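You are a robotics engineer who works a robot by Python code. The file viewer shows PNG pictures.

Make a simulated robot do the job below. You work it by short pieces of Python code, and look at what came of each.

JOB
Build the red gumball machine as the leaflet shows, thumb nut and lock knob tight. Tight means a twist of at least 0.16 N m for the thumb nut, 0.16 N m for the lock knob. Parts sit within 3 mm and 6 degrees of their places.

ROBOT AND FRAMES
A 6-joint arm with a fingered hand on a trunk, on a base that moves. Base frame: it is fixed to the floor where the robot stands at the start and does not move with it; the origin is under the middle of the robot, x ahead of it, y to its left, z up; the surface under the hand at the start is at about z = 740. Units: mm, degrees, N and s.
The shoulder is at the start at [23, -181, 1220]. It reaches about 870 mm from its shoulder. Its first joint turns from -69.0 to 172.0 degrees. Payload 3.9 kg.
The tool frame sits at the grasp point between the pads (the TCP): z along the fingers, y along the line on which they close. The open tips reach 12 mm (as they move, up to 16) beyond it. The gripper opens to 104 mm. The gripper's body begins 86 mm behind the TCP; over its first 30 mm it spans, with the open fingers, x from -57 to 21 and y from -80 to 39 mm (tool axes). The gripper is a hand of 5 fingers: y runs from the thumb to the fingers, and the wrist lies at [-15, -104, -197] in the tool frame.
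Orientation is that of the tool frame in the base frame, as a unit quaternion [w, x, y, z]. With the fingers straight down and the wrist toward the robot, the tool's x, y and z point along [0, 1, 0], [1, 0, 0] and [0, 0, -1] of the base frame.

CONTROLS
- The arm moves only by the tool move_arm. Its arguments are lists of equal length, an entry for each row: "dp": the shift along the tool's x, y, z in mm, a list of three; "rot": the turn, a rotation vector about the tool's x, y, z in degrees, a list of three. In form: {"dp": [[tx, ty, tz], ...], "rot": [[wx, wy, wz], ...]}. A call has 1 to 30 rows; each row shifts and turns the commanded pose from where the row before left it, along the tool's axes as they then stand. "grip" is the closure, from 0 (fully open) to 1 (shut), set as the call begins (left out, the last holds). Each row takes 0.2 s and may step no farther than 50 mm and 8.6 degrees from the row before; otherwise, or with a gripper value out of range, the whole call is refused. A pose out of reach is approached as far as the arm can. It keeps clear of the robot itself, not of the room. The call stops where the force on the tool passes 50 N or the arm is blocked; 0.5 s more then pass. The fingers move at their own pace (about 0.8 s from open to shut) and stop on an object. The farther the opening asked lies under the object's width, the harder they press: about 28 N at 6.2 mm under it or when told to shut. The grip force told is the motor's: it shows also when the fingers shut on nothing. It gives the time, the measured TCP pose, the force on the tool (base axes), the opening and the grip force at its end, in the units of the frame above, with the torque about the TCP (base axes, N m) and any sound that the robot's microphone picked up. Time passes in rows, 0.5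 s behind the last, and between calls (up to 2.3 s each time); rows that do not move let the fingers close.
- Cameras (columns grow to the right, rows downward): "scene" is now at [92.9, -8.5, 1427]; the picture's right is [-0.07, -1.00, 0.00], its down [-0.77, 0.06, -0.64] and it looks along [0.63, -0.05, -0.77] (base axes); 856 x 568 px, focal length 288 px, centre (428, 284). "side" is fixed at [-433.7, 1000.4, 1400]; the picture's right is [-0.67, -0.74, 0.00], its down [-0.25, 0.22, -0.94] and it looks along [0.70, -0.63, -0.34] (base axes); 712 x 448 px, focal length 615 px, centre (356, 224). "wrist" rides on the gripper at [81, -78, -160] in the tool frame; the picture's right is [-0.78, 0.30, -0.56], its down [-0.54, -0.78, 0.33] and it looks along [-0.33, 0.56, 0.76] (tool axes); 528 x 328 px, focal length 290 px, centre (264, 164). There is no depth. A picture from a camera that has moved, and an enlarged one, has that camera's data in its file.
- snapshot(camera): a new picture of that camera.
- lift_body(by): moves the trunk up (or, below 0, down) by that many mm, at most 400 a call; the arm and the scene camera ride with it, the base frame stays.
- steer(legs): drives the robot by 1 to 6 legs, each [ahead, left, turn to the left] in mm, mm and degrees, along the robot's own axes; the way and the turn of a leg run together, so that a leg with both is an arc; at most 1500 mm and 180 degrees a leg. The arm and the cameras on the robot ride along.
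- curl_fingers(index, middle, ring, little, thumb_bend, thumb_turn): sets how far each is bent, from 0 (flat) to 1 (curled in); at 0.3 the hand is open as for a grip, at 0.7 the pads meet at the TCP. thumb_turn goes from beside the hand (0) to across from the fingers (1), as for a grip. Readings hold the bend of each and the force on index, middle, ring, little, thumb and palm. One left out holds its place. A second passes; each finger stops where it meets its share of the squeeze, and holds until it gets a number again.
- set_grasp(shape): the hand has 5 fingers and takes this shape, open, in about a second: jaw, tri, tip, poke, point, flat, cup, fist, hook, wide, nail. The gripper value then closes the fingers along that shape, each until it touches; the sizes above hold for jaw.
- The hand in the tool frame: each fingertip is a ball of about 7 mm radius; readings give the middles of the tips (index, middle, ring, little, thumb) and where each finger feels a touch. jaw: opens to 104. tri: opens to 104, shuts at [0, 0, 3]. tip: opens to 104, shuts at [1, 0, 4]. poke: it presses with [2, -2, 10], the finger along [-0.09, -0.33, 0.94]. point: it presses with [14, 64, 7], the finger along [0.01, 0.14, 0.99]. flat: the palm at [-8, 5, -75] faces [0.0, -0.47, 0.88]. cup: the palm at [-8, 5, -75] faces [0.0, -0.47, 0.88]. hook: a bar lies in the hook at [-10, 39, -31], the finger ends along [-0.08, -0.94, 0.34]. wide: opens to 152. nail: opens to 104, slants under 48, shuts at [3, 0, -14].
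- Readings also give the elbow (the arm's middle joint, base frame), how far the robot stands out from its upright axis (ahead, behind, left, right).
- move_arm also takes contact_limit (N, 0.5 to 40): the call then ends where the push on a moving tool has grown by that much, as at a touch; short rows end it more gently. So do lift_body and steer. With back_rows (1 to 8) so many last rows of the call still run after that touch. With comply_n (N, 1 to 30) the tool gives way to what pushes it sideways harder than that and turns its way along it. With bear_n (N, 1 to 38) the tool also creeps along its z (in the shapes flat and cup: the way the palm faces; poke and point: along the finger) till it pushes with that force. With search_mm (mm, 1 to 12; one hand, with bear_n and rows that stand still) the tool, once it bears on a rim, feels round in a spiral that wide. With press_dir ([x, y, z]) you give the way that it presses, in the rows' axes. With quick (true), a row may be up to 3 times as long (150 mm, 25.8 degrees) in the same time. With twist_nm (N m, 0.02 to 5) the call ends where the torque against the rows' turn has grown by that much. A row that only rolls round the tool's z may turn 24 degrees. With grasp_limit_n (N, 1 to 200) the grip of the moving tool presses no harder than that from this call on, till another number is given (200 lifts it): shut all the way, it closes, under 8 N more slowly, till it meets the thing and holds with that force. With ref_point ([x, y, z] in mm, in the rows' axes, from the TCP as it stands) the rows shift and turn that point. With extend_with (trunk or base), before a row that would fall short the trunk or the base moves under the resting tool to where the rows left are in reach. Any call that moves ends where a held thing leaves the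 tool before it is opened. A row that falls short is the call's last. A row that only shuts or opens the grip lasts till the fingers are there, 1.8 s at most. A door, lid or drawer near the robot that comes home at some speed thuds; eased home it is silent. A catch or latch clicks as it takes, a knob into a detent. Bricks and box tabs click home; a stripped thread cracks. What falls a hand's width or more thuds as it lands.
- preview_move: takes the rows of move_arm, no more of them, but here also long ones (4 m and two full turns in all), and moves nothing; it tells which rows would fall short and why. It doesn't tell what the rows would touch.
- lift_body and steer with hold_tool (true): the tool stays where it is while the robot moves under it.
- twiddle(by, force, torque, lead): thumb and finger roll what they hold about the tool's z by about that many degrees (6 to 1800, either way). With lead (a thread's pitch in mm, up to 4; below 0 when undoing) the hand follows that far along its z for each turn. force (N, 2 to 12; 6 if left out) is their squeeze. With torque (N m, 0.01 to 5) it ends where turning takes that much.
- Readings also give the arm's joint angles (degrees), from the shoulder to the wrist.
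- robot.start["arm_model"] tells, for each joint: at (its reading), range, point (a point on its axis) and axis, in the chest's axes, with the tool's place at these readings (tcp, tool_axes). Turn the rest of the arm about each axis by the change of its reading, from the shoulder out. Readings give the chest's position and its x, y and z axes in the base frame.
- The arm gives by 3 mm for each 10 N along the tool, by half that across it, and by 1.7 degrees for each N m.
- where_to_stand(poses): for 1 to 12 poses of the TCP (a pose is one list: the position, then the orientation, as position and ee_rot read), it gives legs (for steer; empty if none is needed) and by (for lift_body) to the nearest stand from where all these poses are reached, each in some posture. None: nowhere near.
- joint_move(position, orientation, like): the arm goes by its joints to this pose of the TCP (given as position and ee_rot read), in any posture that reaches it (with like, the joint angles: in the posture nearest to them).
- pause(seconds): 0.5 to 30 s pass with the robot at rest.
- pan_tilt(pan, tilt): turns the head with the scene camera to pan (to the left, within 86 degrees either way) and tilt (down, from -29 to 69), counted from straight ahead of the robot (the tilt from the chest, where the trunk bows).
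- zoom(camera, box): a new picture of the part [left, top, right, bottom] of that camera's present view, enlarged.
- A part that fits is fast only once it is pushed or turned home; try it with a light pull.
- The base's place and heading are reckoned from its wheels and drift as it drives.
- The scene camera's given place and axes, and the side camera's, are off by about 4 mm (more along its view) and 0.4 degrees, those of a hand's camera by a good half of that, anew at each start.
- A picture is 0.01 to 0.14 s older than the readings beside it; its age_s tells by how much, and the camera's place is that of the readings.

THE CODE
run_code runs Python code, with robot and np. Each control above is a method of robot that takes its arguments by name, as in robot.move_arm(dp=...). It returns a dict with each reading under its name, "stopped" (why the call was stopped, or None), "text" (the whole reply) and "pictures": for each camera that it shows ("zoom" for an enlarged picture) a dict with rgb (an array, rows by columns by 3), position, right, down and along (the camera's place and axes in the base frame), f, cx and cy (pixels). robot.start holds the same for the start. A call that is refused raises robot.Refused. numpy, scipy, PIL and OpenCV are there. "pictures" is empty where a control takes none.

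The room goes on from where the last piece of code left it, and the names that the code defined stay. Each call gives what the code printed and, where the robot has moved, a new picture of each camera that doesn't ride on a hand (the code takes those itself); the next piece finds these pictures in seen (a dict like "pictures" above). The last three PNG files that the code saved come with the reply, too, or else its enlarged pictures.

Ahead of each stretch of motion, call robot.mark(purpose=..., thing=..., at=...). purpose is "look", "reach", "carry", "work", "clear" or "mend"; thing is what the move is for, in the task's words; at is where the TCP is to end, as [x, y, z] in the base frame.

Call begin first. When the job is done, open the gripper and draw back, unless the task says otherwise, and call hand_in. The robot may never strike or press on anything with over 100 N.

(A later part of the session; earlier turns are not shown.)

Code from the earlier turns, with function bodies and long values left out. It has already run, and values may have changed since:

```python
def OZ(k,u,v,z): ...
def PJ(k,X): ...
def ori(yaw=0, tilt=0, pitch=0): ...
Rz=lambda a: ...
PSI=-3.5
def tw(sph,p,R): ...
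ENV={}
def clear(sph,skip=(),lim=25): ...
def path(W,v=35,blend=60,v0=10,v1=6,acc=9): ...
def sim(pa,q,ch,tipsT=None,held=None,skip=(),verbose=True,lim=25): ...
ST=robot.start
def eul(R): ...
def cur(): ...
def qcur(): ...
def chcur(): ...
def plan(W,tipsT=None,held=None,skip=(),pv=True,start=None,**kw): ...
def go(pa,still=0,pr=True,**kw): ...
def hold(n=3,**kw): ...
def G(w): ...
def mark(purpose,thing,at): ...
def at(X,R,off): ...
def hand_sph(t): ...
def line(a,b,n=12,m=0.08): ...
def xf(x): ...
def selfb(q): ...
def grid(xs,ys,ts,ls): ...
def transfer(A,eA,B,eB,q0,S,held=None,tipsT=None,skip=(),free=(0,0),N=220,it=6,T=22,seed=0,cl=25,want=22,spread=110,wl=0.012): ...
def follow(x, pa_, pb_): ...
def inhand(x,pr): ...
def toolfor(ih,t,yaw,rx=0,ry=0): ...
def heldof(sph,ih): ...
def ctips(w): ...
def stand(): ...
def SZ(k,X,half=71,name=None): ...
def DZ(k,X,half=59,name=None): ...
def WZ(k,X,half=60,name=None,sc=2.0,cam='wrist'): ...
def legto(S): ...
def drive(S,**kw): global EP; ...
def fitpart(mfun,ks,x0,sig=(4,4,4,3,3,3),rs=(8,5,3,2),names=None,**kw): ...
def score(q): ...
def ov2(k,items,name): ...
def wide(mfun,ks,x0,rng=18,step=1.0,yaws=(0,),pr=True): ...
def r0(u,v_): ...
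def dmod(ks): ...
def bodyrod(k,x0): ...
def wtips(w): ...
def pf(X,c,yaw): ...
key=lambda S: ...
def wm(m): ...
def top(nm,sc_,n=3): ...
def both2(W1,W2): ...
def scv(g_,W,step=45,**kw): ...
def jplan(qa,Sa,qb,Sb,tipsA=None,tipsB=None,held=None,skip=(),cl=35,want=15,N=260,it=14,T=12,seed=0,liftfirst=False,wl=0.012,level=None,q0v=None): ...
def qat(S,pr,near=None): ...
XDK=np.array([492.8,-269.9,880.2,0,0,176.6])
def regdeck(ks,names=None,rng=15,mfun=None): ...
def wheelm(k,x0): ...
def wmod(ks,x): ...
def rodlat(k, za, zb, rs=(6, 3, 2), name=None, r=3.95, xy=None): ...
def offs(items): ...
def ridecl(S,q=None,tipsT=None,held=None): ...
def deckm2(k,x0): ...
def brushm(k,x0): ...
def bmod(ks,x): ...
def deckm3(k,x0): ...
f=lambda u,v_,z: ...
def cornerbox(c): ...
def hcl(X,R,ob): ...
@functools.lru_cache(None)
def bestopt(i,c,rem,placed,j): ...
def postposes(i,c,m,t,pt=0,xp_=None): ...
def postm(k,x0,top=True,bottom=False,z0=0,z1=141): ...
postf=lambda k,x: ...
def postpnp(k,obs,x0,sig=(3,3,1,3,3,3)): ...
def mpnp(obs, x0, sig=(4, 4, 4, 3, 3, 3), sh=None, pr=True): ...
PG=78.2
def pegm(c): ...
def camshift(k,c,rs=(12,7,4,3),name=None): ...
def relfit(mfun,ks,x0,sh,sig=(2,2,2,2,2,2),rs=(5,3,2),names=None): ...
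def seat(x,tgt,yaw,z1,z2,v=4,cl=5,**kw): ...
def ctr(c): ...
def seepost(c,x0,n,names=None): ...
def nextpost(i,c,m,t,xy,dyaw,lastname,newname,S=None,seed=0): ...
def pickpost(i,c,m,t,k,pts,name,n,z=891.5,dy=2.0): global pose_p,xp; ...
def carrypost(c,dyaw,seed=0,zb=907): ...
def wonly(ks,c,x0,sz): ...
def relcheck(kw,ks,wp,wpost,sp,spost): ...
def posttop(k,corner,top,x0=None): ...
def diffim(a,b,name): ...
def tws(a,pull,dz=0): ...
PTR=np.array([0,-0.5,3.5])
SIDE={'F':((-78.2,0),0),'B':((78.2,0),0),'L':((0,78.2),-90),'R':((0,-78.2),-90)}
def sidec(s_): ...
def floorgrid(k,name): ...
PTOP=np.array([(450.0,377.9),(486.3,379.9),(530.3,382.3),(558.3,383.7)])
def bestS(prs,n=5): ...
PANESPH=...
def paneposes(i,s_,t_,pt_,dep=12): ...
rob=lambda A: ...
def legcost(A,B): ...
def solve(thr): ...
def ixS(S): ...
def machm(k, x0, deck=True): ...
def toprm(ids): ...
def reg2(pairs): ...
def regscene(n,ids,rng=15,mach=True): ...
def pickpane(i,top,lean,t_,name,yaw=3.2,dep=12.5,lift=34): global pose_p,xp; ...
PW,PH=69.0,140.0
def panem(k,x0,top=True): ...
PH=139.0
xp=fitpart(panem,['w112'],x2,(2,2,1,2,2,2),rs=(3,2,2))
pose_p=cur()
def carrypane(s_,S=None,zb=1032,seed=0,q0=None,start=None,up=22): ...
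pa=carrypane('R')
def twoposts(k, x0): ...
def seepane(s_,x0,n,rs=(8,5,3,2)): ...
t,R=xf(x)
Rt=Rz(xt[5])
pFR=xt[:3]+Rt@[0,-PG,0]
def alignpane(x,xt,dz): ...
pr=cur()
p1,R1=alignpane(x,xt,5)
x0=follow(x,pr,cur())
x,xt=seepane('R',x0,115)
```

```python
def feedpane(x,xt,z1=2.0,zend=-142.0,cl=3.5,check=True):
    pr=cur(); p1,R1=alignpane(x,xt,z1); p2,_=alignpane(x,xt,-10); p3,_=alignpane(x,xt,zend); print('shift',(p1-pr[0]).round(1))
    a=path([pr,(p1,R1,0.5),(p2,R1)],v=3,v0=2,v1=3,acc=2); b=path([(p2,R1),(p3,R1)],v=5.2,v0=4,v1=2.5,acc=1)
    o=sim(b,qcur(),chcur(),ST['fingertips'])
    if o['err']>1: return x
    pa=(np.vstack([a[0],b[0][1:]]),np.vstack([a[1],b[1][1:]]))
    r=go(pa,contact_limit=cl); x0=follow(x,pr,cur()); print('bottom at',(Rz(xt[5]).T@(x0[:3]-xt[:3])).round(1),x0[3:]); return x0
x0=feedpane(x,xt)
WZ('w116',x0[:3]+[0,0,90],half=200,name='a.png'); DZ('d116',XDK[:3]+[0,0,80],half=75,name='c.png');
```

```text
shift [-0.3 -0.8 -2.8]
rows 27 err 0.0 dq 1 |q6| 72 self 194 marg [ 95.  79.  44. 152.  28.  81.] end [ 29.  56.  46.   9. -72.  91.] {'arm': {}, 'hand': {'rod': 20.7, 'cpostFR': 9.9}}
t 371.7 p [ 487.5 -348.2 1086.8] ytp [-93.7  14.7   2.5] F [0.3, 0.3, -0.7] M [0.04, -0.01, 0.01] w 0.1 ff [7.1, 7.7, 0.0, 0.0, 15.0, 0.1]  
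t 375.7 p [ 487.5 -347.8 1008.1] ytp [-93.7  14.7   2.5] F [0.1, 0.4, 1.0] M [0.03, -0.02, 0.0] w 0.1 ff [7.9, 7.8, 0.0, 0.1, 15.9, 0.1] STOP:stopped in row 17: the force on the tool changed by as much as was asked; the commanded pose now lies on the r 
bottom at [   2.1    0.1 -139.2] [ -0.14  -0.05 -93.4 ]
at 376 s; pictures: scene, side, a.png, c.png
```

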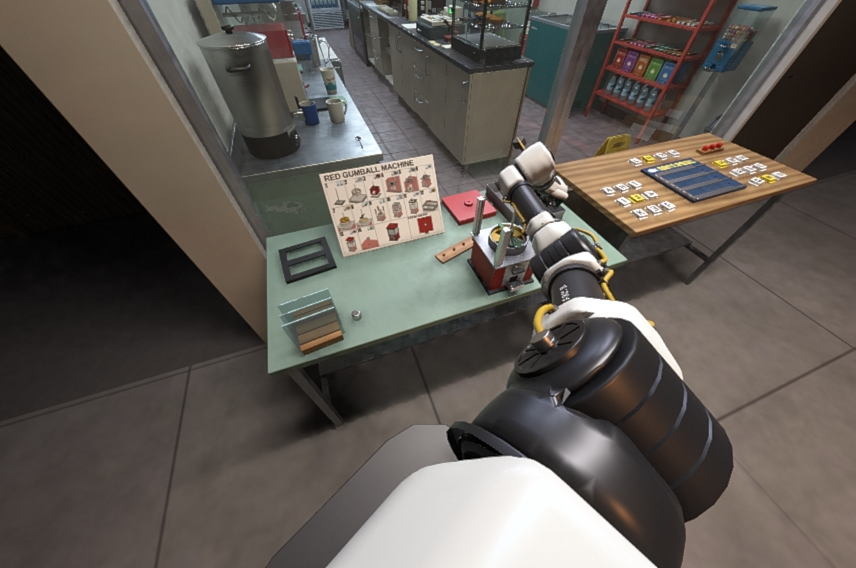

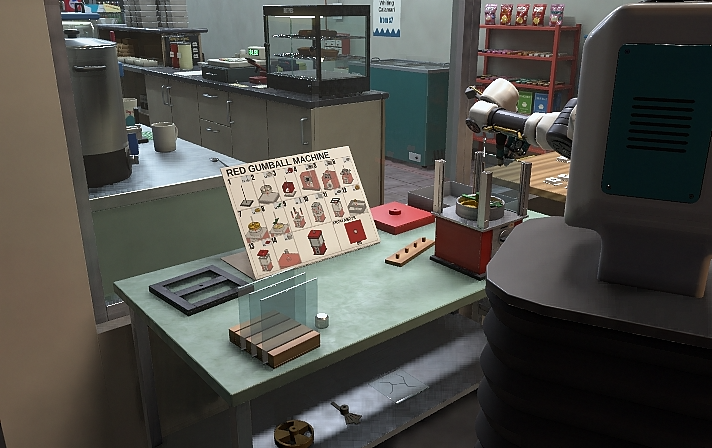

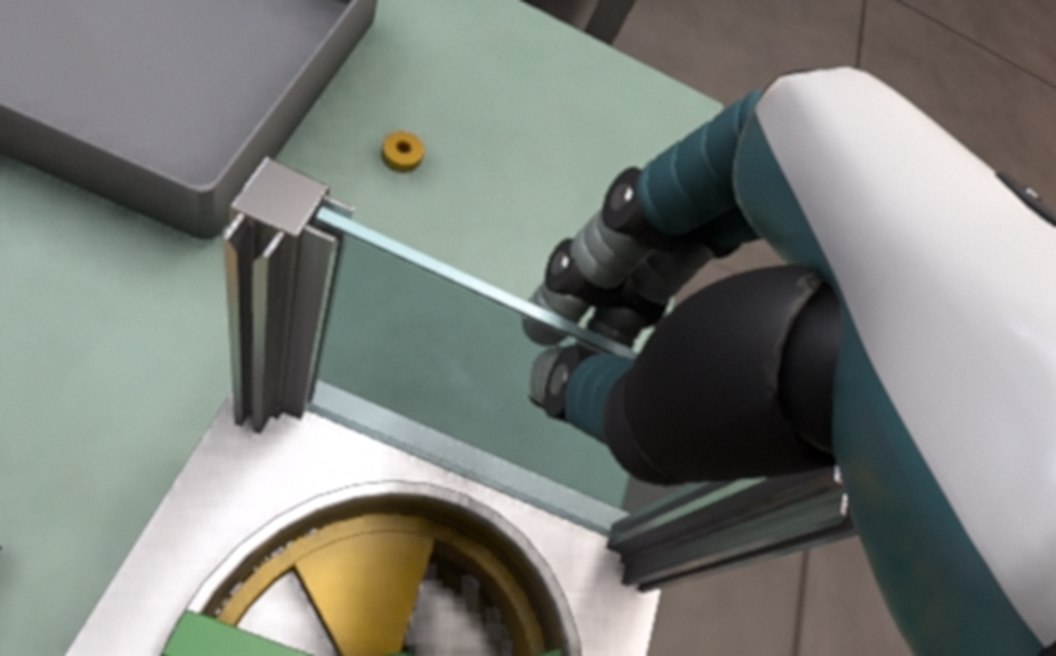

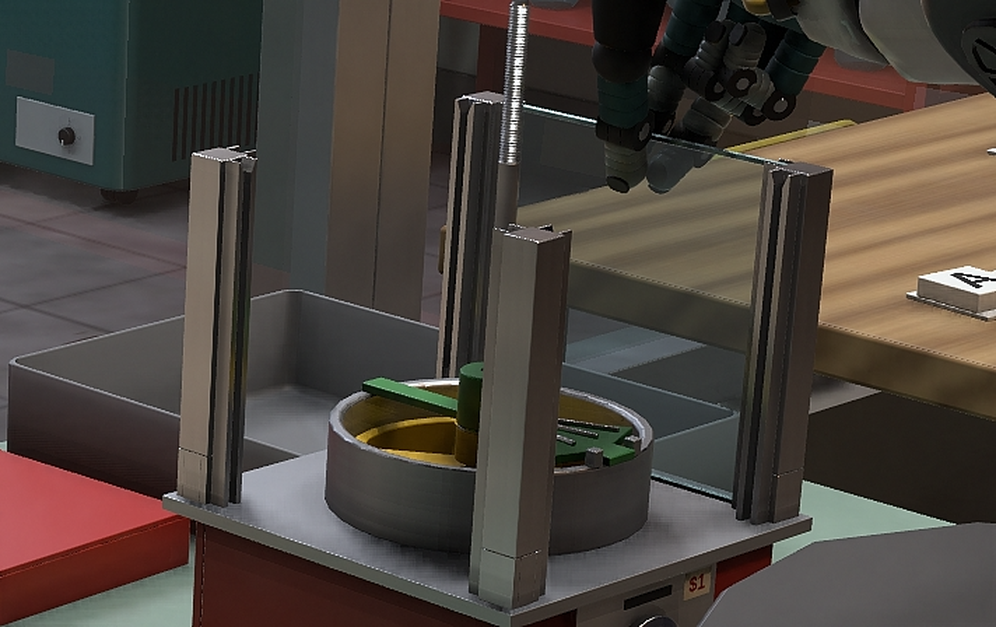

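```python
def panebox(s_): return ('b',sidec(s_)+[0,0,69.5],np.array([1.5,69,69.5]),PSI+SIDE[s_][1])
ENV['cpaneR']=panebox('R'); s0=stand(); print(s0)
g=np.vstack([s0[None],grid(range(-135,-59,15),range(220,301,20),range(12,27,2),[96])]); KG=key(g); IX={k:i for i,k in enumerate(KG)}
for t_ in (-8,-4,0,4):
    (pg,Rg),ih,(pq,Rq)=paneposes(2,'B',t_,0); q=qat(s0,(pg,Rg)); print(t_,q,selfb(q[None])[0].round(),score(q[None])[0].round())
    b=np.min([scv(g,[(pq+[0,0,175],ori(PSI,t_+dt,dp_)),(pq,ori(PSI,t_+dt,dp_))]) for dt,dp_ in ((2,3),(2,-3))],0)
    c_=np.linalg.norm(g[:,:2]-s0[:2],axis=1)+5*abs(g[:,2]-s0[2]); 
    print('   ',[(g[j,:3].astype(int).tolist(),round(b[j])) for j in np.argsort(c_+1000*(b<20))[:6]])
```

```text
[-131.58  284.14   22.03   96.  ]
-8 [ 40. -13.  46. -37. -59.  34.] [35.] [10.]
    [([-120, 260, 22], 27), ([-105, 280, 22], 23), ([-105, 260, 22], 21), ([-120, 260, 24], 21), ([-120, 260, 20], 22), ([-105, 280, 20], 24)]
-4 [ 39. -12.  50. -32. -58.  32.] [30.] [11.]
    [([-105, 260, 22], 21), ([-120, 260, 24], 22), ([-120, 240, 22], 28), ([-105, 260, 20], 29), ([-90, 280, 20], 23), ([-135, 240, 24], 22)]
0 [ 38. -11.  53. -27. -58.  31.] [26.] [12.]
    [([-105, 260, 22], 22), ([-120, 240, 22], 25), ([-105, 260, 20], 22), ([-90, 280, 20], 22), ([-90, 260, 20], 22), ([-105, 240, 20], 27)]
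4 [ 36. -10.  56. -22. -58.  30.] [16.] [11.]
    [([-105, 240, 22], 20), ([-120, 240, 24], 21), ([-90, 260, 20], 22), ([-105, 240, 20], 28), ([-120, 220, 22], 26), ([-90, 260, 18], 24)]
at 376 s; pictures: none, as the robot has not moved
```

```python
def topane(i,t_,lean,name,lastname,seed=0,run=True,w=16):
    R=ori(3.2,t_,0); pg=at(np.r_[PTOP[i]+lean*np.array([1,.054]),872.5],R,PTR); p0,R0=cur(); A=p0+[0,0,30]
    qa=sim(path([cur(),(A,R0)]),qcur(),chcur(),verbose=False)['q']
    W=transfer(A,eul(R0),pg+[0,0,42],eul(R),qa,chcur(),tipsT=ctips(w),free=(6,5),cl=28,spread=90,wl=0.02,want=16,it=9,seed=seed)
    pa=plan([(A,R0,14)]+W[1:],tipsT=ctips(w),pv=False,v=44,v0=7,v1=6,acc=8); print(pa[0][::2].round().T); return pa,pg
pa,pg=topane(2,-4,-3,'second pane','first pane')
```

```text
transfer: margin 11 clear 17 len 1099 end [ 41. -12.  54. -30. -64.  28.]
rows 24 err 0.0 dq 7 |q6| 64 self 23 marg [ 95.  11.  42. 134.  24.  81.] end [ 41. -12.  54. -30. -64.  28.] {'arm': {}, 'hand': {'rod': 18.2, 'cpostFR': 13.8, 'pane2': 21.7, 'cpaneR': 6.4}}
[[ 488.  489.  522.  557.  571.  572.  568.  561.  553.  544.  535.  530.  528.]
 [-348. -347. -319. -250. -167.  -86.   -6.   74.  153.  233.  310.  360.  382.]
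 [1008. 1036. 1073. 1095. 1086. 1064. 1038. 1010.  982.  957.  935.  923.  918.]]
at 376 s; pictures: none, as the robot has not moved
```

```python
def release(w,name):
    mark('clear',name,cur()[0]+[0,0,30]); return hold(1,grip=G(w))
release(16,'first pane')
p0=cur()[0]; pa=(pa[0]+(p0-pa[0][0])*np.linspace(1,0,len(pa[0]))[:,None],pa[1])
mark('reach','second pane',pg)
r=go(pa); print(ST['fingertips'])
WZ('w117',np.r_[PTOP[2],885],half=150,name='a.png'); SZ('s117',XDK[:3]+[0,0,60],half=60,name='b.png');
```

```text
t 377.1 p [ 487.2 -347.4 1007.9] ytp [-93.7  14.7   2.5] F [0.1, 0.1, 0.2] M [0.0, -0.01, 0.02] w 14.3 ff [0.1, 0.0, 0.1, 0.1, 0.0, 0.1]  {'mean force': [-0.01, 0.19, 0.06]}
t 382.9 p [524.9 382.9 921.4] ytp [ 3.5 -4.  -0. ] F [0.9, -0.1, 0.0] M [-0.01, 0.04, 0.0] w 14.3 ff [0.0, 0.0, 0.0, 0.0, 0.1, 0.1]  
[[7.8, 15.1, 3.4], [-9.0, 15.1, 3.0], [-25.0, -7.0, -54.7], [-36.1, -8.2, -61.6], [-0.2, -16.6, 3.5]]
at 383 s; pictures: scene, side, a.png, b.png
```

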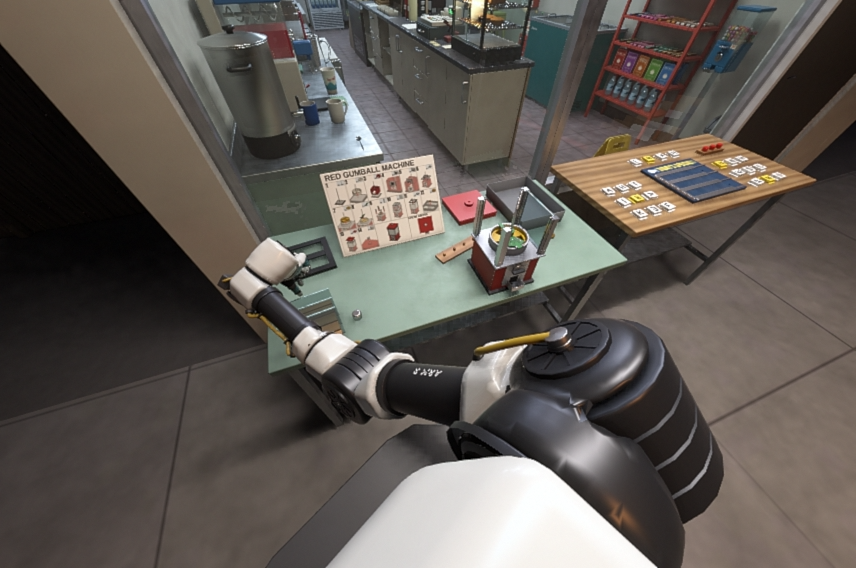

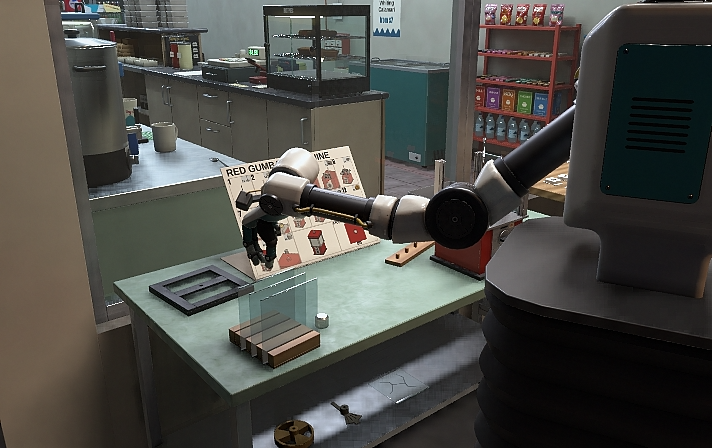

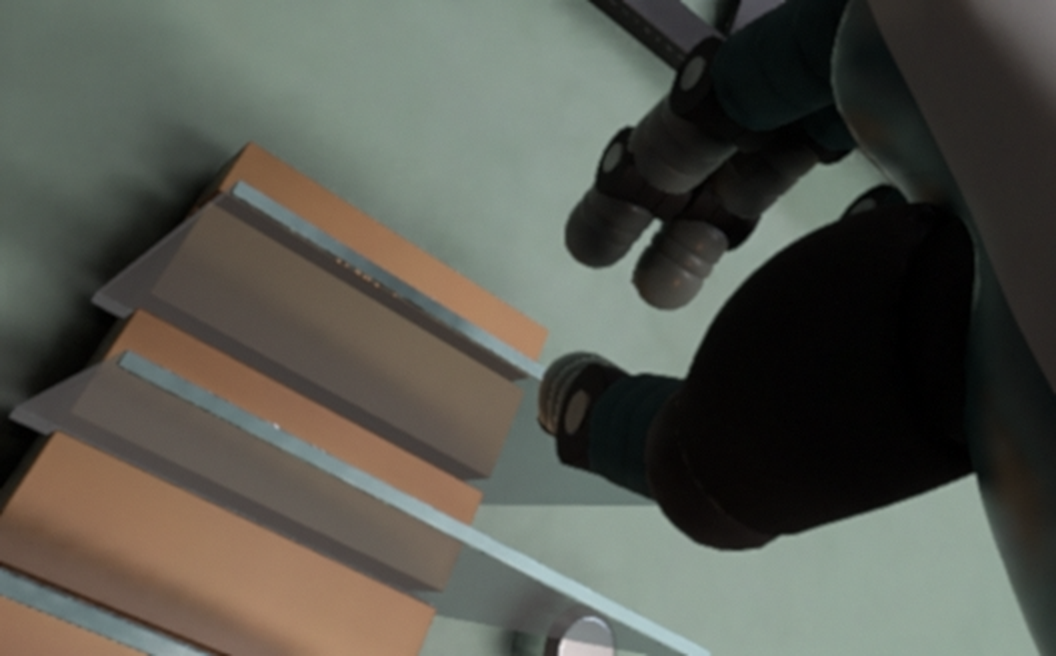

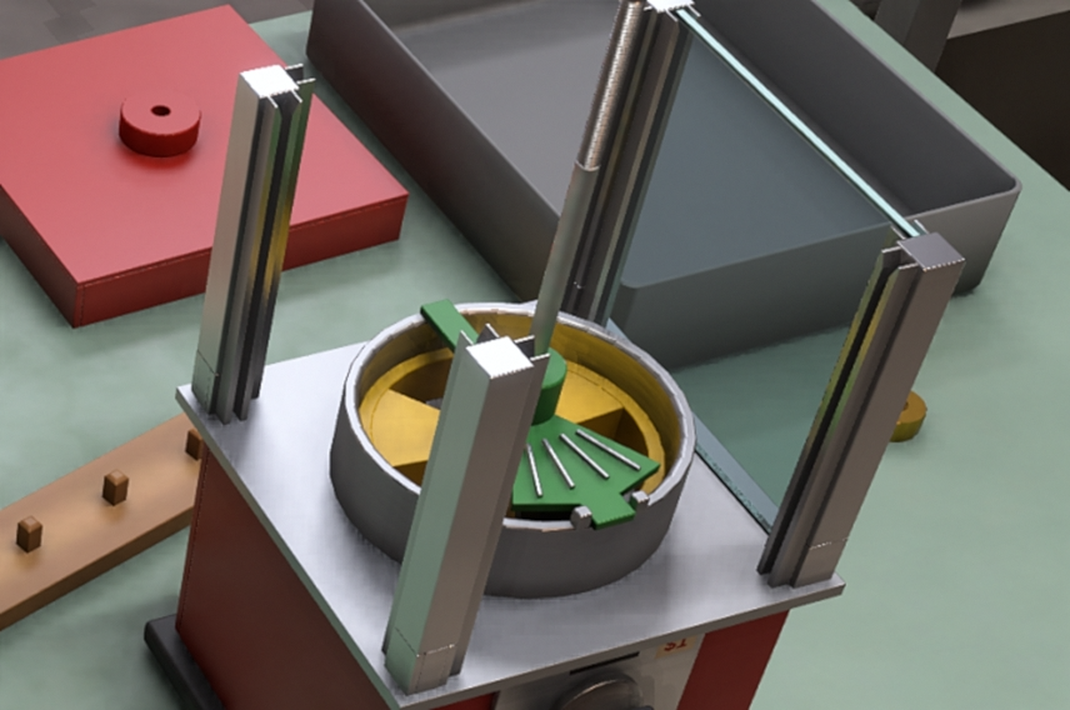

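```python
def panetop(k,l,e,z=885):
    a=OZ(k,*l,z); b=OZ(k,*e,z); d_=(a-b)/np.linalg.norm(a-b); c_=a-69*d_; print('top',c_,'yaw %.1f'%(np.degrees(np.arctan2(d_[1],d_[0]))-90)); return c_[:2]
tp_=panetop('w117',(236,189),(535,371)); panetop('w117',(123,359),(700,652))
if np.linalg.norm(tp_-PTOP[2])<4.5:
    r=pickpane(2,tp_,-2.5,-4,'second pane')
    WZ('w118',xp[:3]+[0,0,90],half=170,name='a.png')
    xp=fitpart(panem,['w118'],xp+[-1,0,2,0,0,0],(3,3,2,2,2,2),rs=(7,4,3,2),names={'w118':'a.png'})
```

```text
top [522.87 380.1  885.  ] yaw 3.3
top [487.22 378.23 885.  ] yaw 3.5
at 383 s; pictures: none, as the robot has not moved
```

```python
r=pickpane(2,tp_+[0,0.5],3.0,-4,'second pane')
WZ('w118',xp[:3]+[0,0,90],half=170,name='a.png')
xp=fitpart(panem,['w118'],xp+[-1,0,2,0,0,0],(3,3,2,2,2,2),rs=(7,4,3,2),names={'w118':'a.png'})
```

```text
t 385.1 p [528.3 380.5 876.5] ytp [ 2.9 -4.   0.2] F [0.8, -0.3, 0.0] M [0.02, 0.0, -0.01] w 14.3 ff [0.1, 0.0, 0.0, 0.1, 0.0, 0.0]  
t 386.9 p [528.3 380.5 876.7] ytp [ 2.9 -3.8  0.2] F [0.6, -0.6, -0.4] M [0.05, 0.02, -0.05] w 0.0 ff [12.0, 3.9, 0.0, 0.0, 15.6, 0.1]  {'mean force': [0.1, -0.06, 0.11]}
[[9.0, 2.8, 3.7], [-9.1, 3.6, 2.9], [-0.4, -8.6, 3.1]]
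t 388.8 p [526.8 381.5 909.5] ytp [ 2.9 -4.  -0. ] F [-0.3, -0.6, 0.3] M [-0.01, 0.02, -0.02] w 0.0 ff [10.3, 6.6, 0.0, 0.1, 17.1, 0.0]  
[[9.6, 0.6, 4.7], [-8.7, 6.0, 4.0], [-1.5, -9.2, 3.1]] [524.1  381.37 776.81  -0.17   0.16   3.19]
fit [522.67 378.43 779.25  -2.47  -0.11   3.15] sd [0.34 0.88 1.53 0.47 0.21 0.33] n 26 inl 0.58
at 389 s; pictures: scene, side, a.png
```

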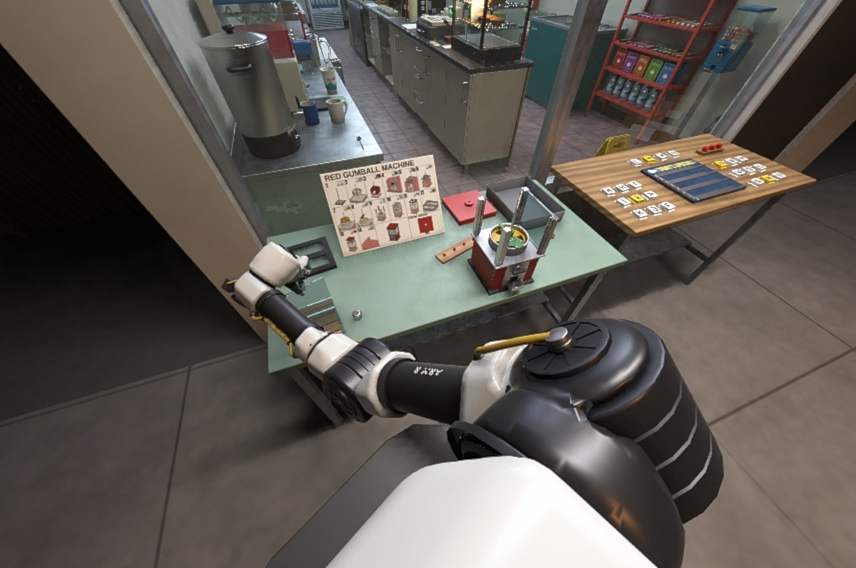

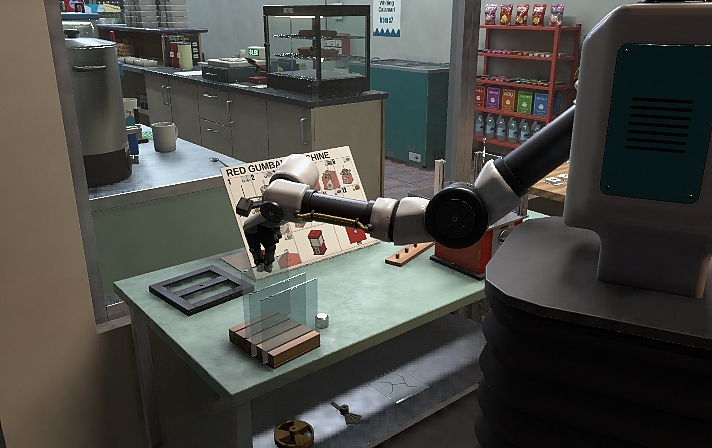

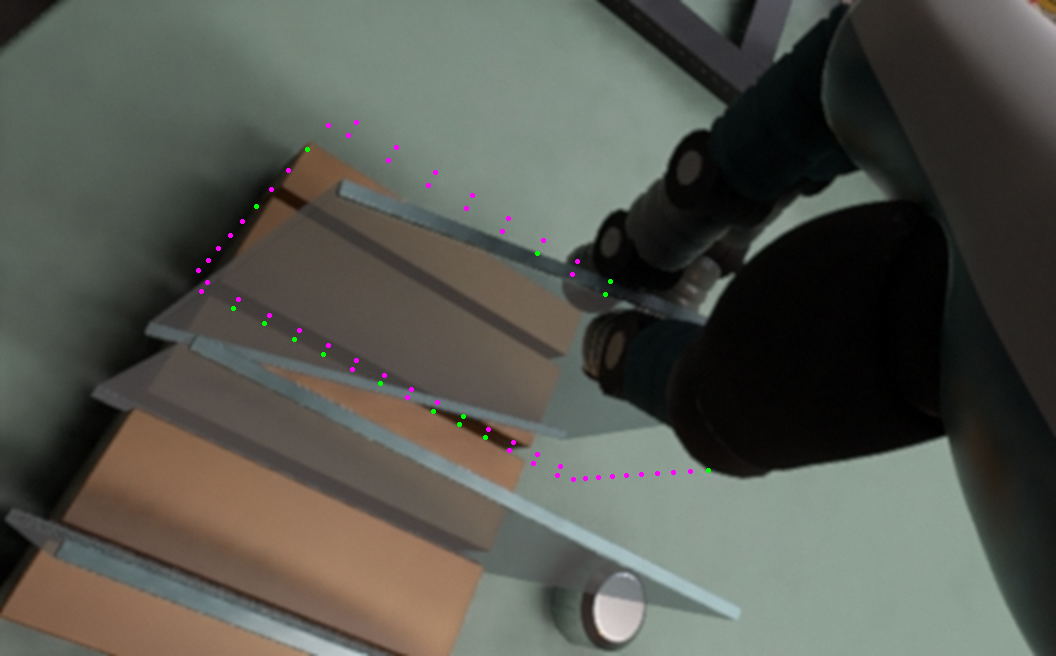

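```python
x0=follow(np.r_[tp_+[3,.5],746,0,0,3.2],(np.array([528.3,380.5,876.7]),cur()[1]),cur())
obs=[('w118',(0,PW,PH),(341,187)),('w118',(0,PW,0),(148,328)),('w118',(0,-PW,0),(565,434))]
x1=mpnp(obs,x0+[0,0,0,0,0,10],(5,5,3,5,5,8))
xp=fitpart(panem,['w118'],x1,(2,2,2,2,2,2),rs=(3,2,2),names={'w118':'o1.png'}); pose_p=cur()
DZ('d118',xp[:3]+[0,0,60],half=85); ov2('d118',[(panem,xp)],'b.png')
t,R=xf(xp); print([ (Rz(-3.2)@(t+R@np.array(X)-np.r_[PTOP[1],0])).round(1) for X in ((0,PW,0),(0,PW,PH),(0,-PW,0),(0,-PW,PH))])
```

```text
pnp [519.82 382.49 780.88   0.83   2.17  16.1 ] res [-0. -0.  1.  0. -1. -0.]
fit [519.39 382.88 781.34   0.91   2.06  15.82] sd [0.28 0.28 1.14 0.14 0.11 0.12] n 59 inl 0.92
[array([ 18.2,  68.4, 783.1]), array([ 23.,  66., 922.]), array([ 48.3, -66.2, 779.6]), array([ 53.1, -68.7, 918.5])]
at 389 s; pictures: o1.png, b.png
```

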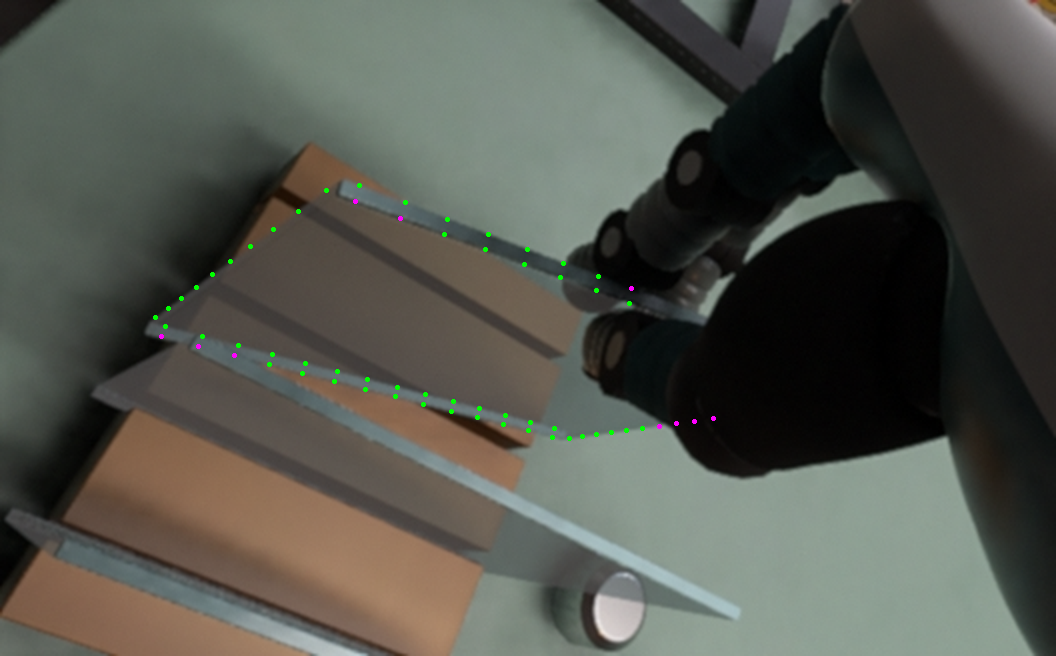

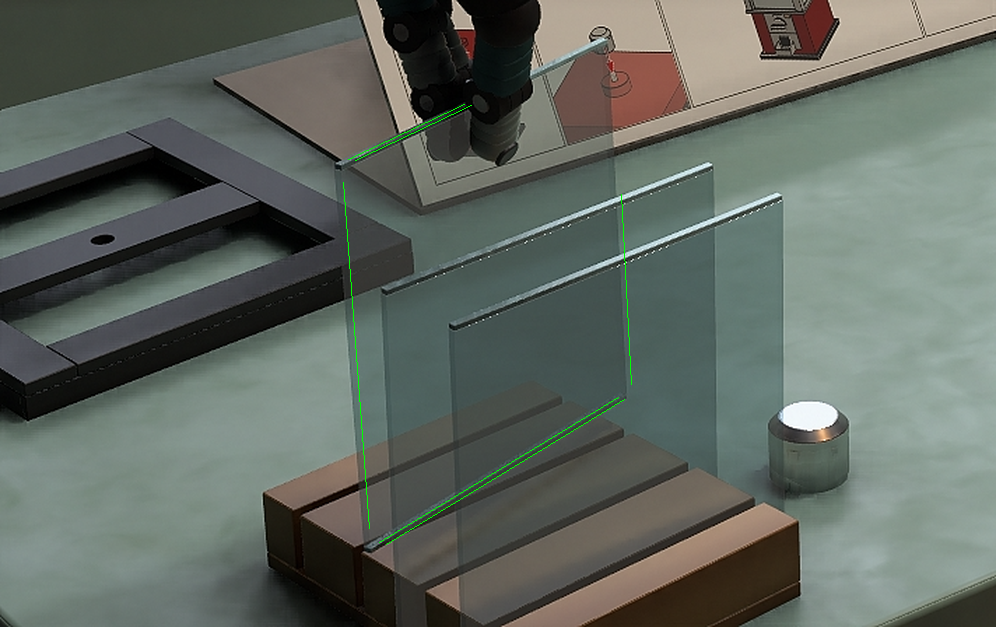

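```python
ih=inhand(xp,pose_p); hp=heldof(PANESPH,ih); pq,Rq=toolfor(ih,sidec('B'),PSI); eq=eul(Rq); print(pq,eq,clear(tw(hand_sph(ctips(16)),pq,Rq),lim=40))
s0=stand(); g=np.vstack([s0[None],grid(range(-135,-44,15),range(220,321,20),range(12,27,2),[96])]); KG=key(g); IX={k:i for i,k in enumerate(KG)}
b=np.min([scv(g,[(pq+[0,0,175],ori(*(eq+d_))),(pq,ori(*(eq+d_)))]) for d_ in ([0,0,0],[8,2,3],[8,2,-3],[-6,2,3],[-6,2,-3],[0,-3,0])],0)
c_=np.linalg.norm(g[:,:2]-s0[:2],axis=1)+5*abs(g[:,2]-s0[2]); print(b[0],[(g[j,:3].astype(int).tolist(),round(b[j])) for j in np.argsort(c_+1000*(b<20))[:10]])
```

```text
[ 573.76 -274.83 1008.55] [-16.41  -4.98   2.  ] {'rod': 16.0, 'cpostBR': 32.1}
0.0 [([-120, 260, 22], 27), ([-105, 280, 22], 21), ([-120, 260, 20], 24), ([-105, 280, 20], 26), ([-135, 240, 22], 26), ([-120, 240, 22], 26), ([-105, 260, 20], 27), ([-105, 280, 18], 21), ([-90, 280, 20], 21), ([-135, 240, 24], 26)]
at 389 s; pictures: none, as the robot has not moved
```

```python
Sb=np.array([-111,258,20.5,96.]); print(legto(Sb)); c_=ridecl(Sb,held=hp)
mark('carry','second pane',pq)
if c_>7:
    pr=cur(); drive(Sb); xp=follow(xp,pr,cur()); pose_p=cur()
    prs=regscene(119,[],rng=10); x_=prs[0][0]
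    xz=fitpart(lambda k,x:machm(k,x,False),['s119m'],np.r_[x_[:2],XDK[2:]],(3,3,.001,.001,.001,.5),rs=(4,3,2))
```

```text
[np.float64(9.695387399783446), np.float64(-31.822666866485413), np.float64(-1.5257503724480161)]
ride {'table': 37.9, 'knob': 41.7, 'pane0': 48.4, 'pane1': 12.0, 'panerack': 11.9}
t 390.0 p [549.4 338.  910.2] ytp [ 1.6 -3.9  0.1] F [0.2, -0.6, -1.3] M [0.02, 0.02, 0.0] w 0.0 ff [11.0, 6.0, 0.1, 0.0, 17.0, 0.0]  
stand [-116.   261.9   20.8   96. ]
wide [ 491.8 -268.9  880.2    0.     0.   176.6] score 2.93 next 1.86
fit [ 493.14 -269.66  880.16   -0.02   -0.24  176.74] sd [0.14 0.12 0.1  0.04 0.06 0.05] n 78 inl 0.94
fit [ 492.15 -269.41  880.2     0.     -0.    176.6 ] sd [0.09 0.09 0.   0.   0.   0.05] n 48 inl 0.94
at 390 s; pictures: scene, side, o1.png
```

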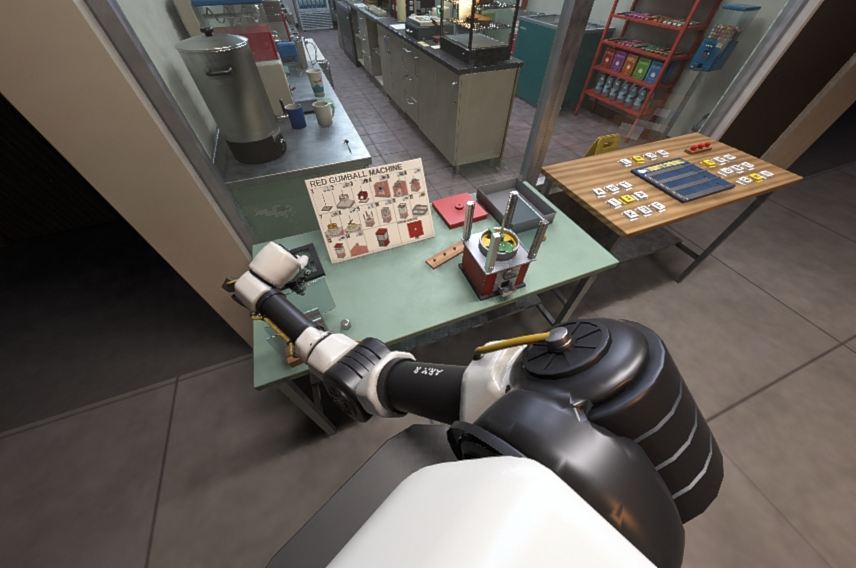

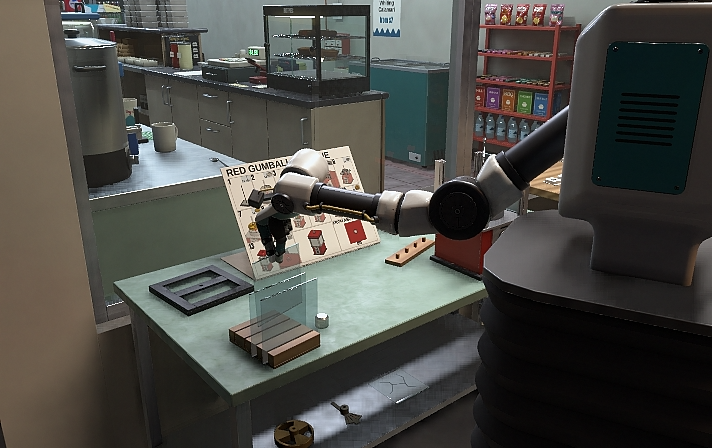

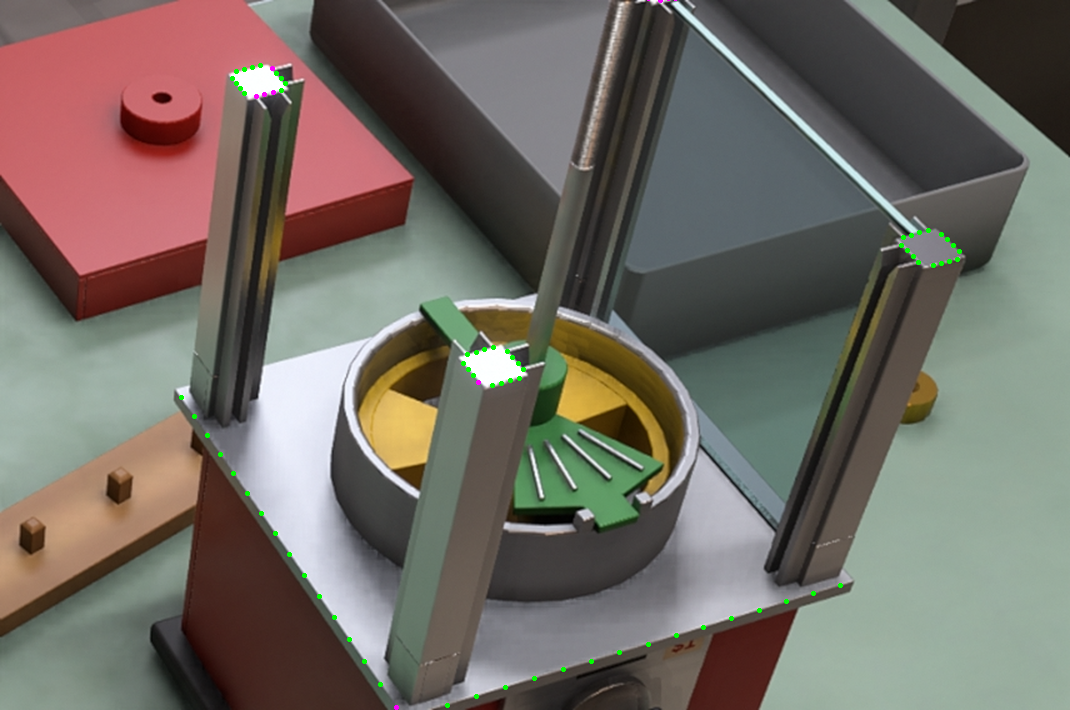

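```python
WZ('w120',xp[:3]+[0,0,90],half=170); print(xp)
xp=fitpart(panem,['w120'],xp,(3,3,2,2,2,2),rs=(7,4,3,2),names={'w120':'a.png'}); pose_p=cur()
pa=carrypane('B',zb=1030)
```

```text
[542.27 339.72 782.02   1.04   1.92  14.53]
fit [544.49 336.32 777.14  -0.41   1.21  12.72] sd [0.28 0.28 1.32 0.13 0.12 0.12] n 55 inl 0.93
[ 573.09 -274.41 1163.15] [-14.62  -3.51   1.34]
transfer: margin 11 clear 29 len 742 end [ 63.  55.  48.  25. -80.  -5.]
rows 24 err 0.0 dq 4 |q6| 63 self 29 marg [105.  11.  47. 134.  30. 143.] end [ 58.  56.  50.  28. -78.  -3.] {'arm': {}, 'hand': {}, 'held': {'panerack': 10.0, 'cpostBL': 7.8, 'cpostBR': 7.8, 'cpaneR': 16.3}}
[[ 549.  559.  577.  597.  613.  621.  611.  582.  573.]
 [ 338.  296.  212.  117.   24.  -72. -173. -255. -274.]
 [ 910.  931.  973. 1025. 1078. 1130. 1172. 1185. 1163.]]
[[  2.   1.  -1.  -3.  -5.  -7. -10. -14. -15.]
 [ -4.  -4.  -4.  -4.  -5.  -5.  -4.  -4.  -4.]
 [  0.  -0.  -0.   0.   0.   1.   2.   1.   1.]]
at 390 s; pictures: a.png
```

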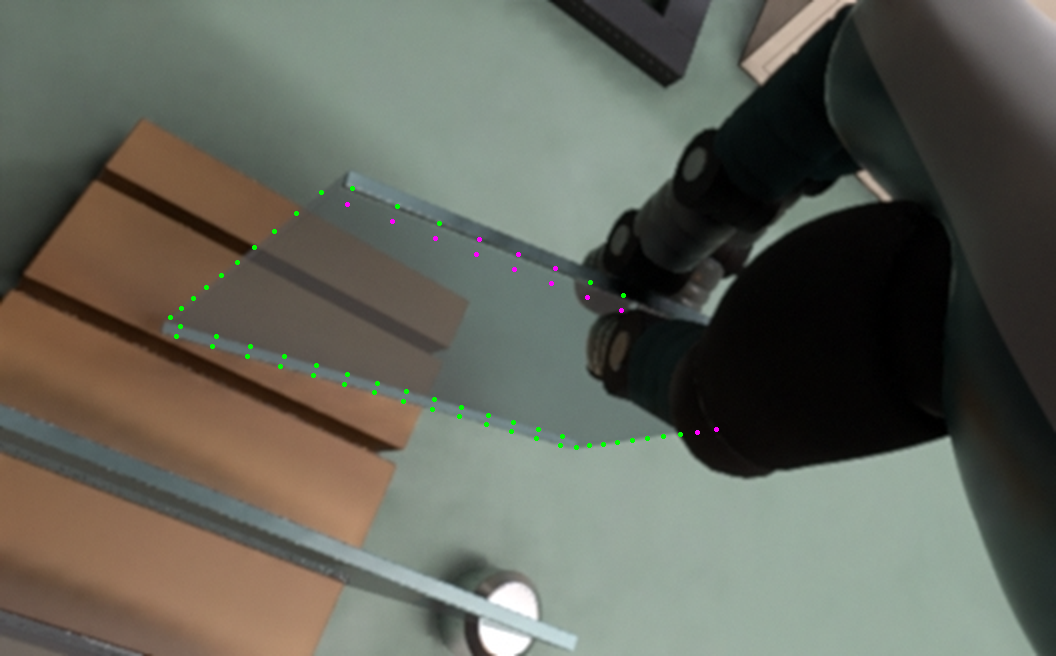

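```python
obs=[('w120',(0,PW,PH),(347,178)),('w120',(0,PW,0),(165,327)),('w120',(0,-PW,0),(575,443))]
x1=mpnp(obs,np.array([542.27,339.72,781.5,1.04,1.92,14.53]),(5,5,2,5,5,8))
xp=fitpart(panem,['w120'],x1,(2,2,1.5,2,2,2),rs=(2,2)); pose_p=cur()
pa=carrypane('B',zb=1031)
o=sim(pa,qcur(),chcur(),ST['fingertips'],heldof(PANESPH,inhand(xp,pose_p)),verbose=False)
if o['err']<1 and min(o['held'].values())>7:
    r=go(pa); x0=follow(xp,pose_p,cur()); print(x0)
    x,xt=seepane('B',x0,121); ov2('w121a',[(twoposts,xt),(panem,x)],'a.png')
```

```text
pnp [544.17 336.48 780.97  -0.21   2.04  13.04] res [ 0.  0. -1. -0.  1.  0.]
fit [543.85 336.6  780.22  -0.16   2.15  12.84] sd [0.23 0.26 1.   0.13 0.1  0.1 ] n 59 inl 0.92
[ 571.83 -273.72 1161.1 ] [-14.74  -3.79   2.27]
transfer: margin 11 clear 28 len 740 end [ 59.  56.  52.  27. -80.  -2.]
rows 23 err 0.0 dq 4 |q6| 63 self 26 marg [104.  11.  50. 134.  32. 143.] end [ 54.  57.  53.  30. -78.  -0.] {'arm': {}, 'hand': {}, 'held': {'panerack': 13.1, 'cpostBL': 8.8, 'cpostBR': 8.8, 'cpaneR': 17.0}}
[[ 549.  559.  579.  599.  613.  618.  601.  574.]
 [ 338.  291.  200.  101.    4.  -95. -198. -270.]
 [ 910.  928.  968. 1020. 1078. 1135. 1177. 1182.]]
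[[  2.   1.  -0.  -2.  -4.  -7. -11. -15.]
 [ -4.  -4.  -4.  -4.  -4.  -4.  -4.  -4.]
 [  0.   0.   1.   1.   2.   3.   3.   2.]]
t 395.5 p [ 572.4 -274.5 1161.2] ytp [-14.7  -3.8   2.1] F [-0.2, -0.1, -1.5] M [0.0, 0.03, -0.03] w 0.0 ff [10.2, 6.3, 0.1, 0.0, 16.5, 0.1]  
[ 571.17 -275.27 1031.1     0.02    0.13   -3.51]
fit [ 570.97 -273.63 1019.36    0.05   -0.02   -3.43] sd [0.07 0.05 0.27 0.14 0.1  0.04] n 95 inl 0.75
fit [ 570.76 -269.66 1028.28    1.35    1.38   -3.74] sd [0.35 0.23 1.59 0.13 0.15 0.06] n 53 inl 0.57
corners in the slot frame [-0.06 72.93 10.44] [ -0.83 -65.03   7.4 ] top mid [  3.09   0.87 147.84]
at 396 s; pictures: scene, side, o1.png, o2.png, a.png
```

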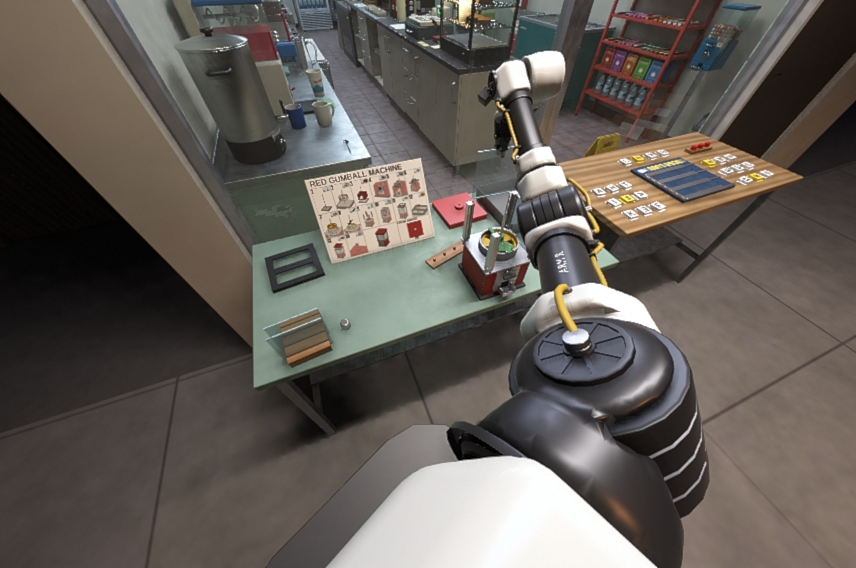

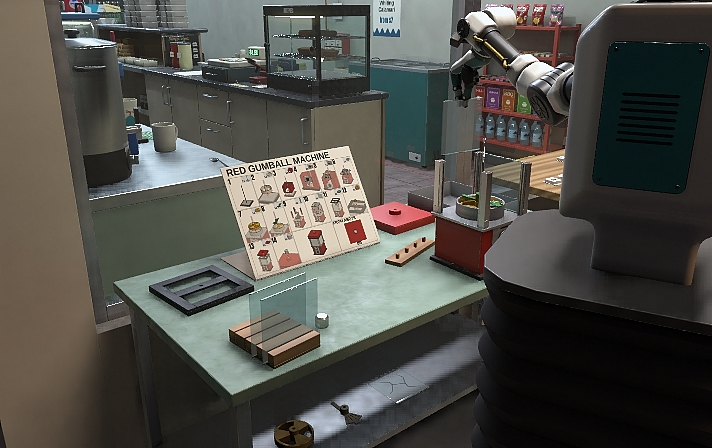

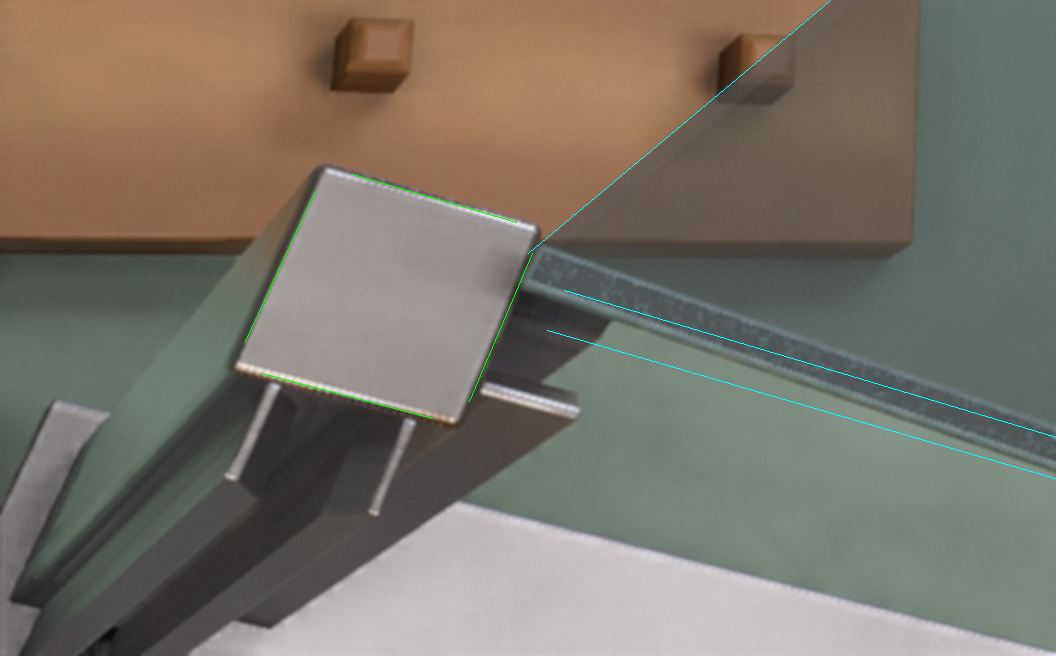

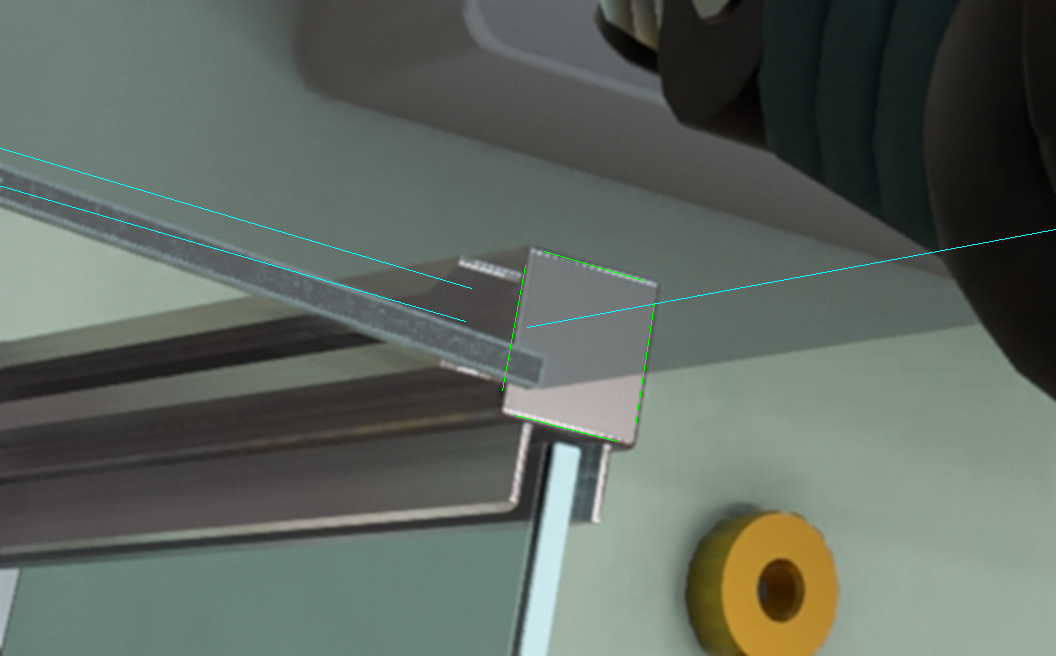

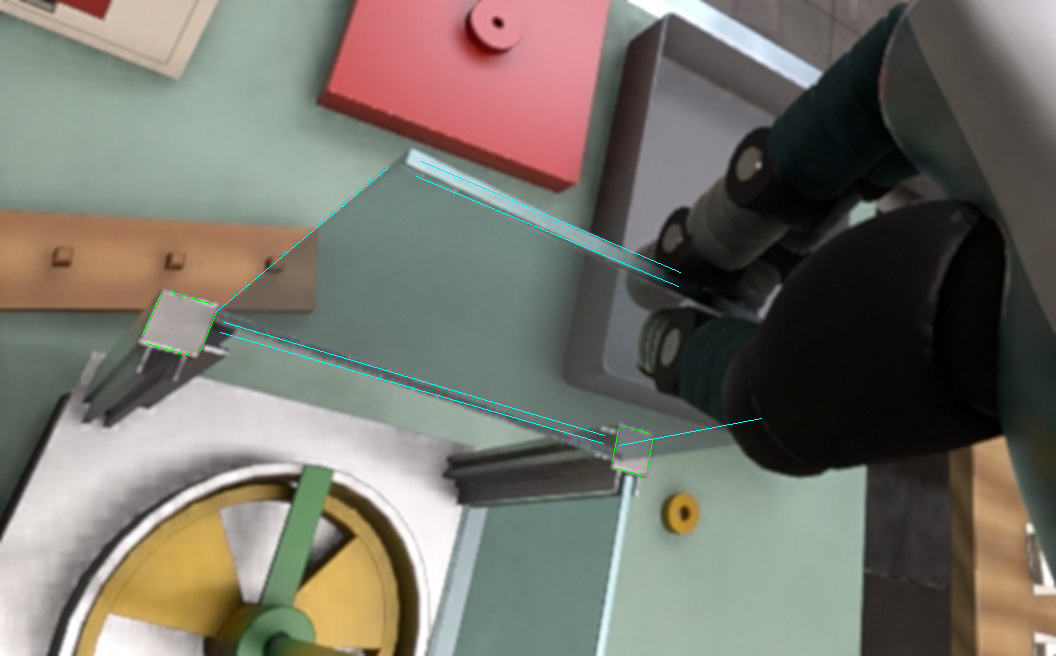

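```python
def refit(n,x0,xt,tl,bl,br,names=True):
    ka,kb,kc='w%da'%n,'w%db'%n,'w%dc'%n
    x1=mpnp([(ka,(0,PW,PH),tl),(kb,(0,PW,0),bl),(kc,(0,-PW,0),br)],x0,(5,5,3,5,5,8))
    x=fitpart(panem,[ka,kb,kc],x1,(2,2,2,2,2,2),rs=(2.5,2))
    for k,nm in ((ka,'a.png'),(kb,'o1.png'),(kc,'o2.png')): ov2(k,[(twoposts,xt),(panem,x)],nm)
    Rt=Rz(xt[5]); t,R=xf(x); print('corners in the slot frame',Rt.T@(t+R@[0,PW,0]-xt[:3]),Rt.T@(t+R@[0,-PW,0]-xt[:3]),'top mid',Rt.T@(t+R@[0,0,PH]-xt[:3])); return x
x=refit(121,x0,xt,(409,157),(530,267),(541,371))
DZ('d121',xt[:3]+[0,0,10],half=40,name='c.png');
```

```text
pnp [ 568.64 -270.21 1034.53    0.78    0.41   -6.4 ] res [-0. -0.  0.  0. -0. -0.]
fit [ 568.51 -270.01 1034.2     0.81    0.61   -6.44] sd [0.07 0.1  0.47 0.07 0.05 0.06] n 92 inl 0.85
corners in the slot frame [ 0.95 72.36 15.73] [ -6.29 -65.43  13.95] top mid [ -1.07   1.58 153.82]
at 396 s; pictures: o1.png, o2.png, c.png
```

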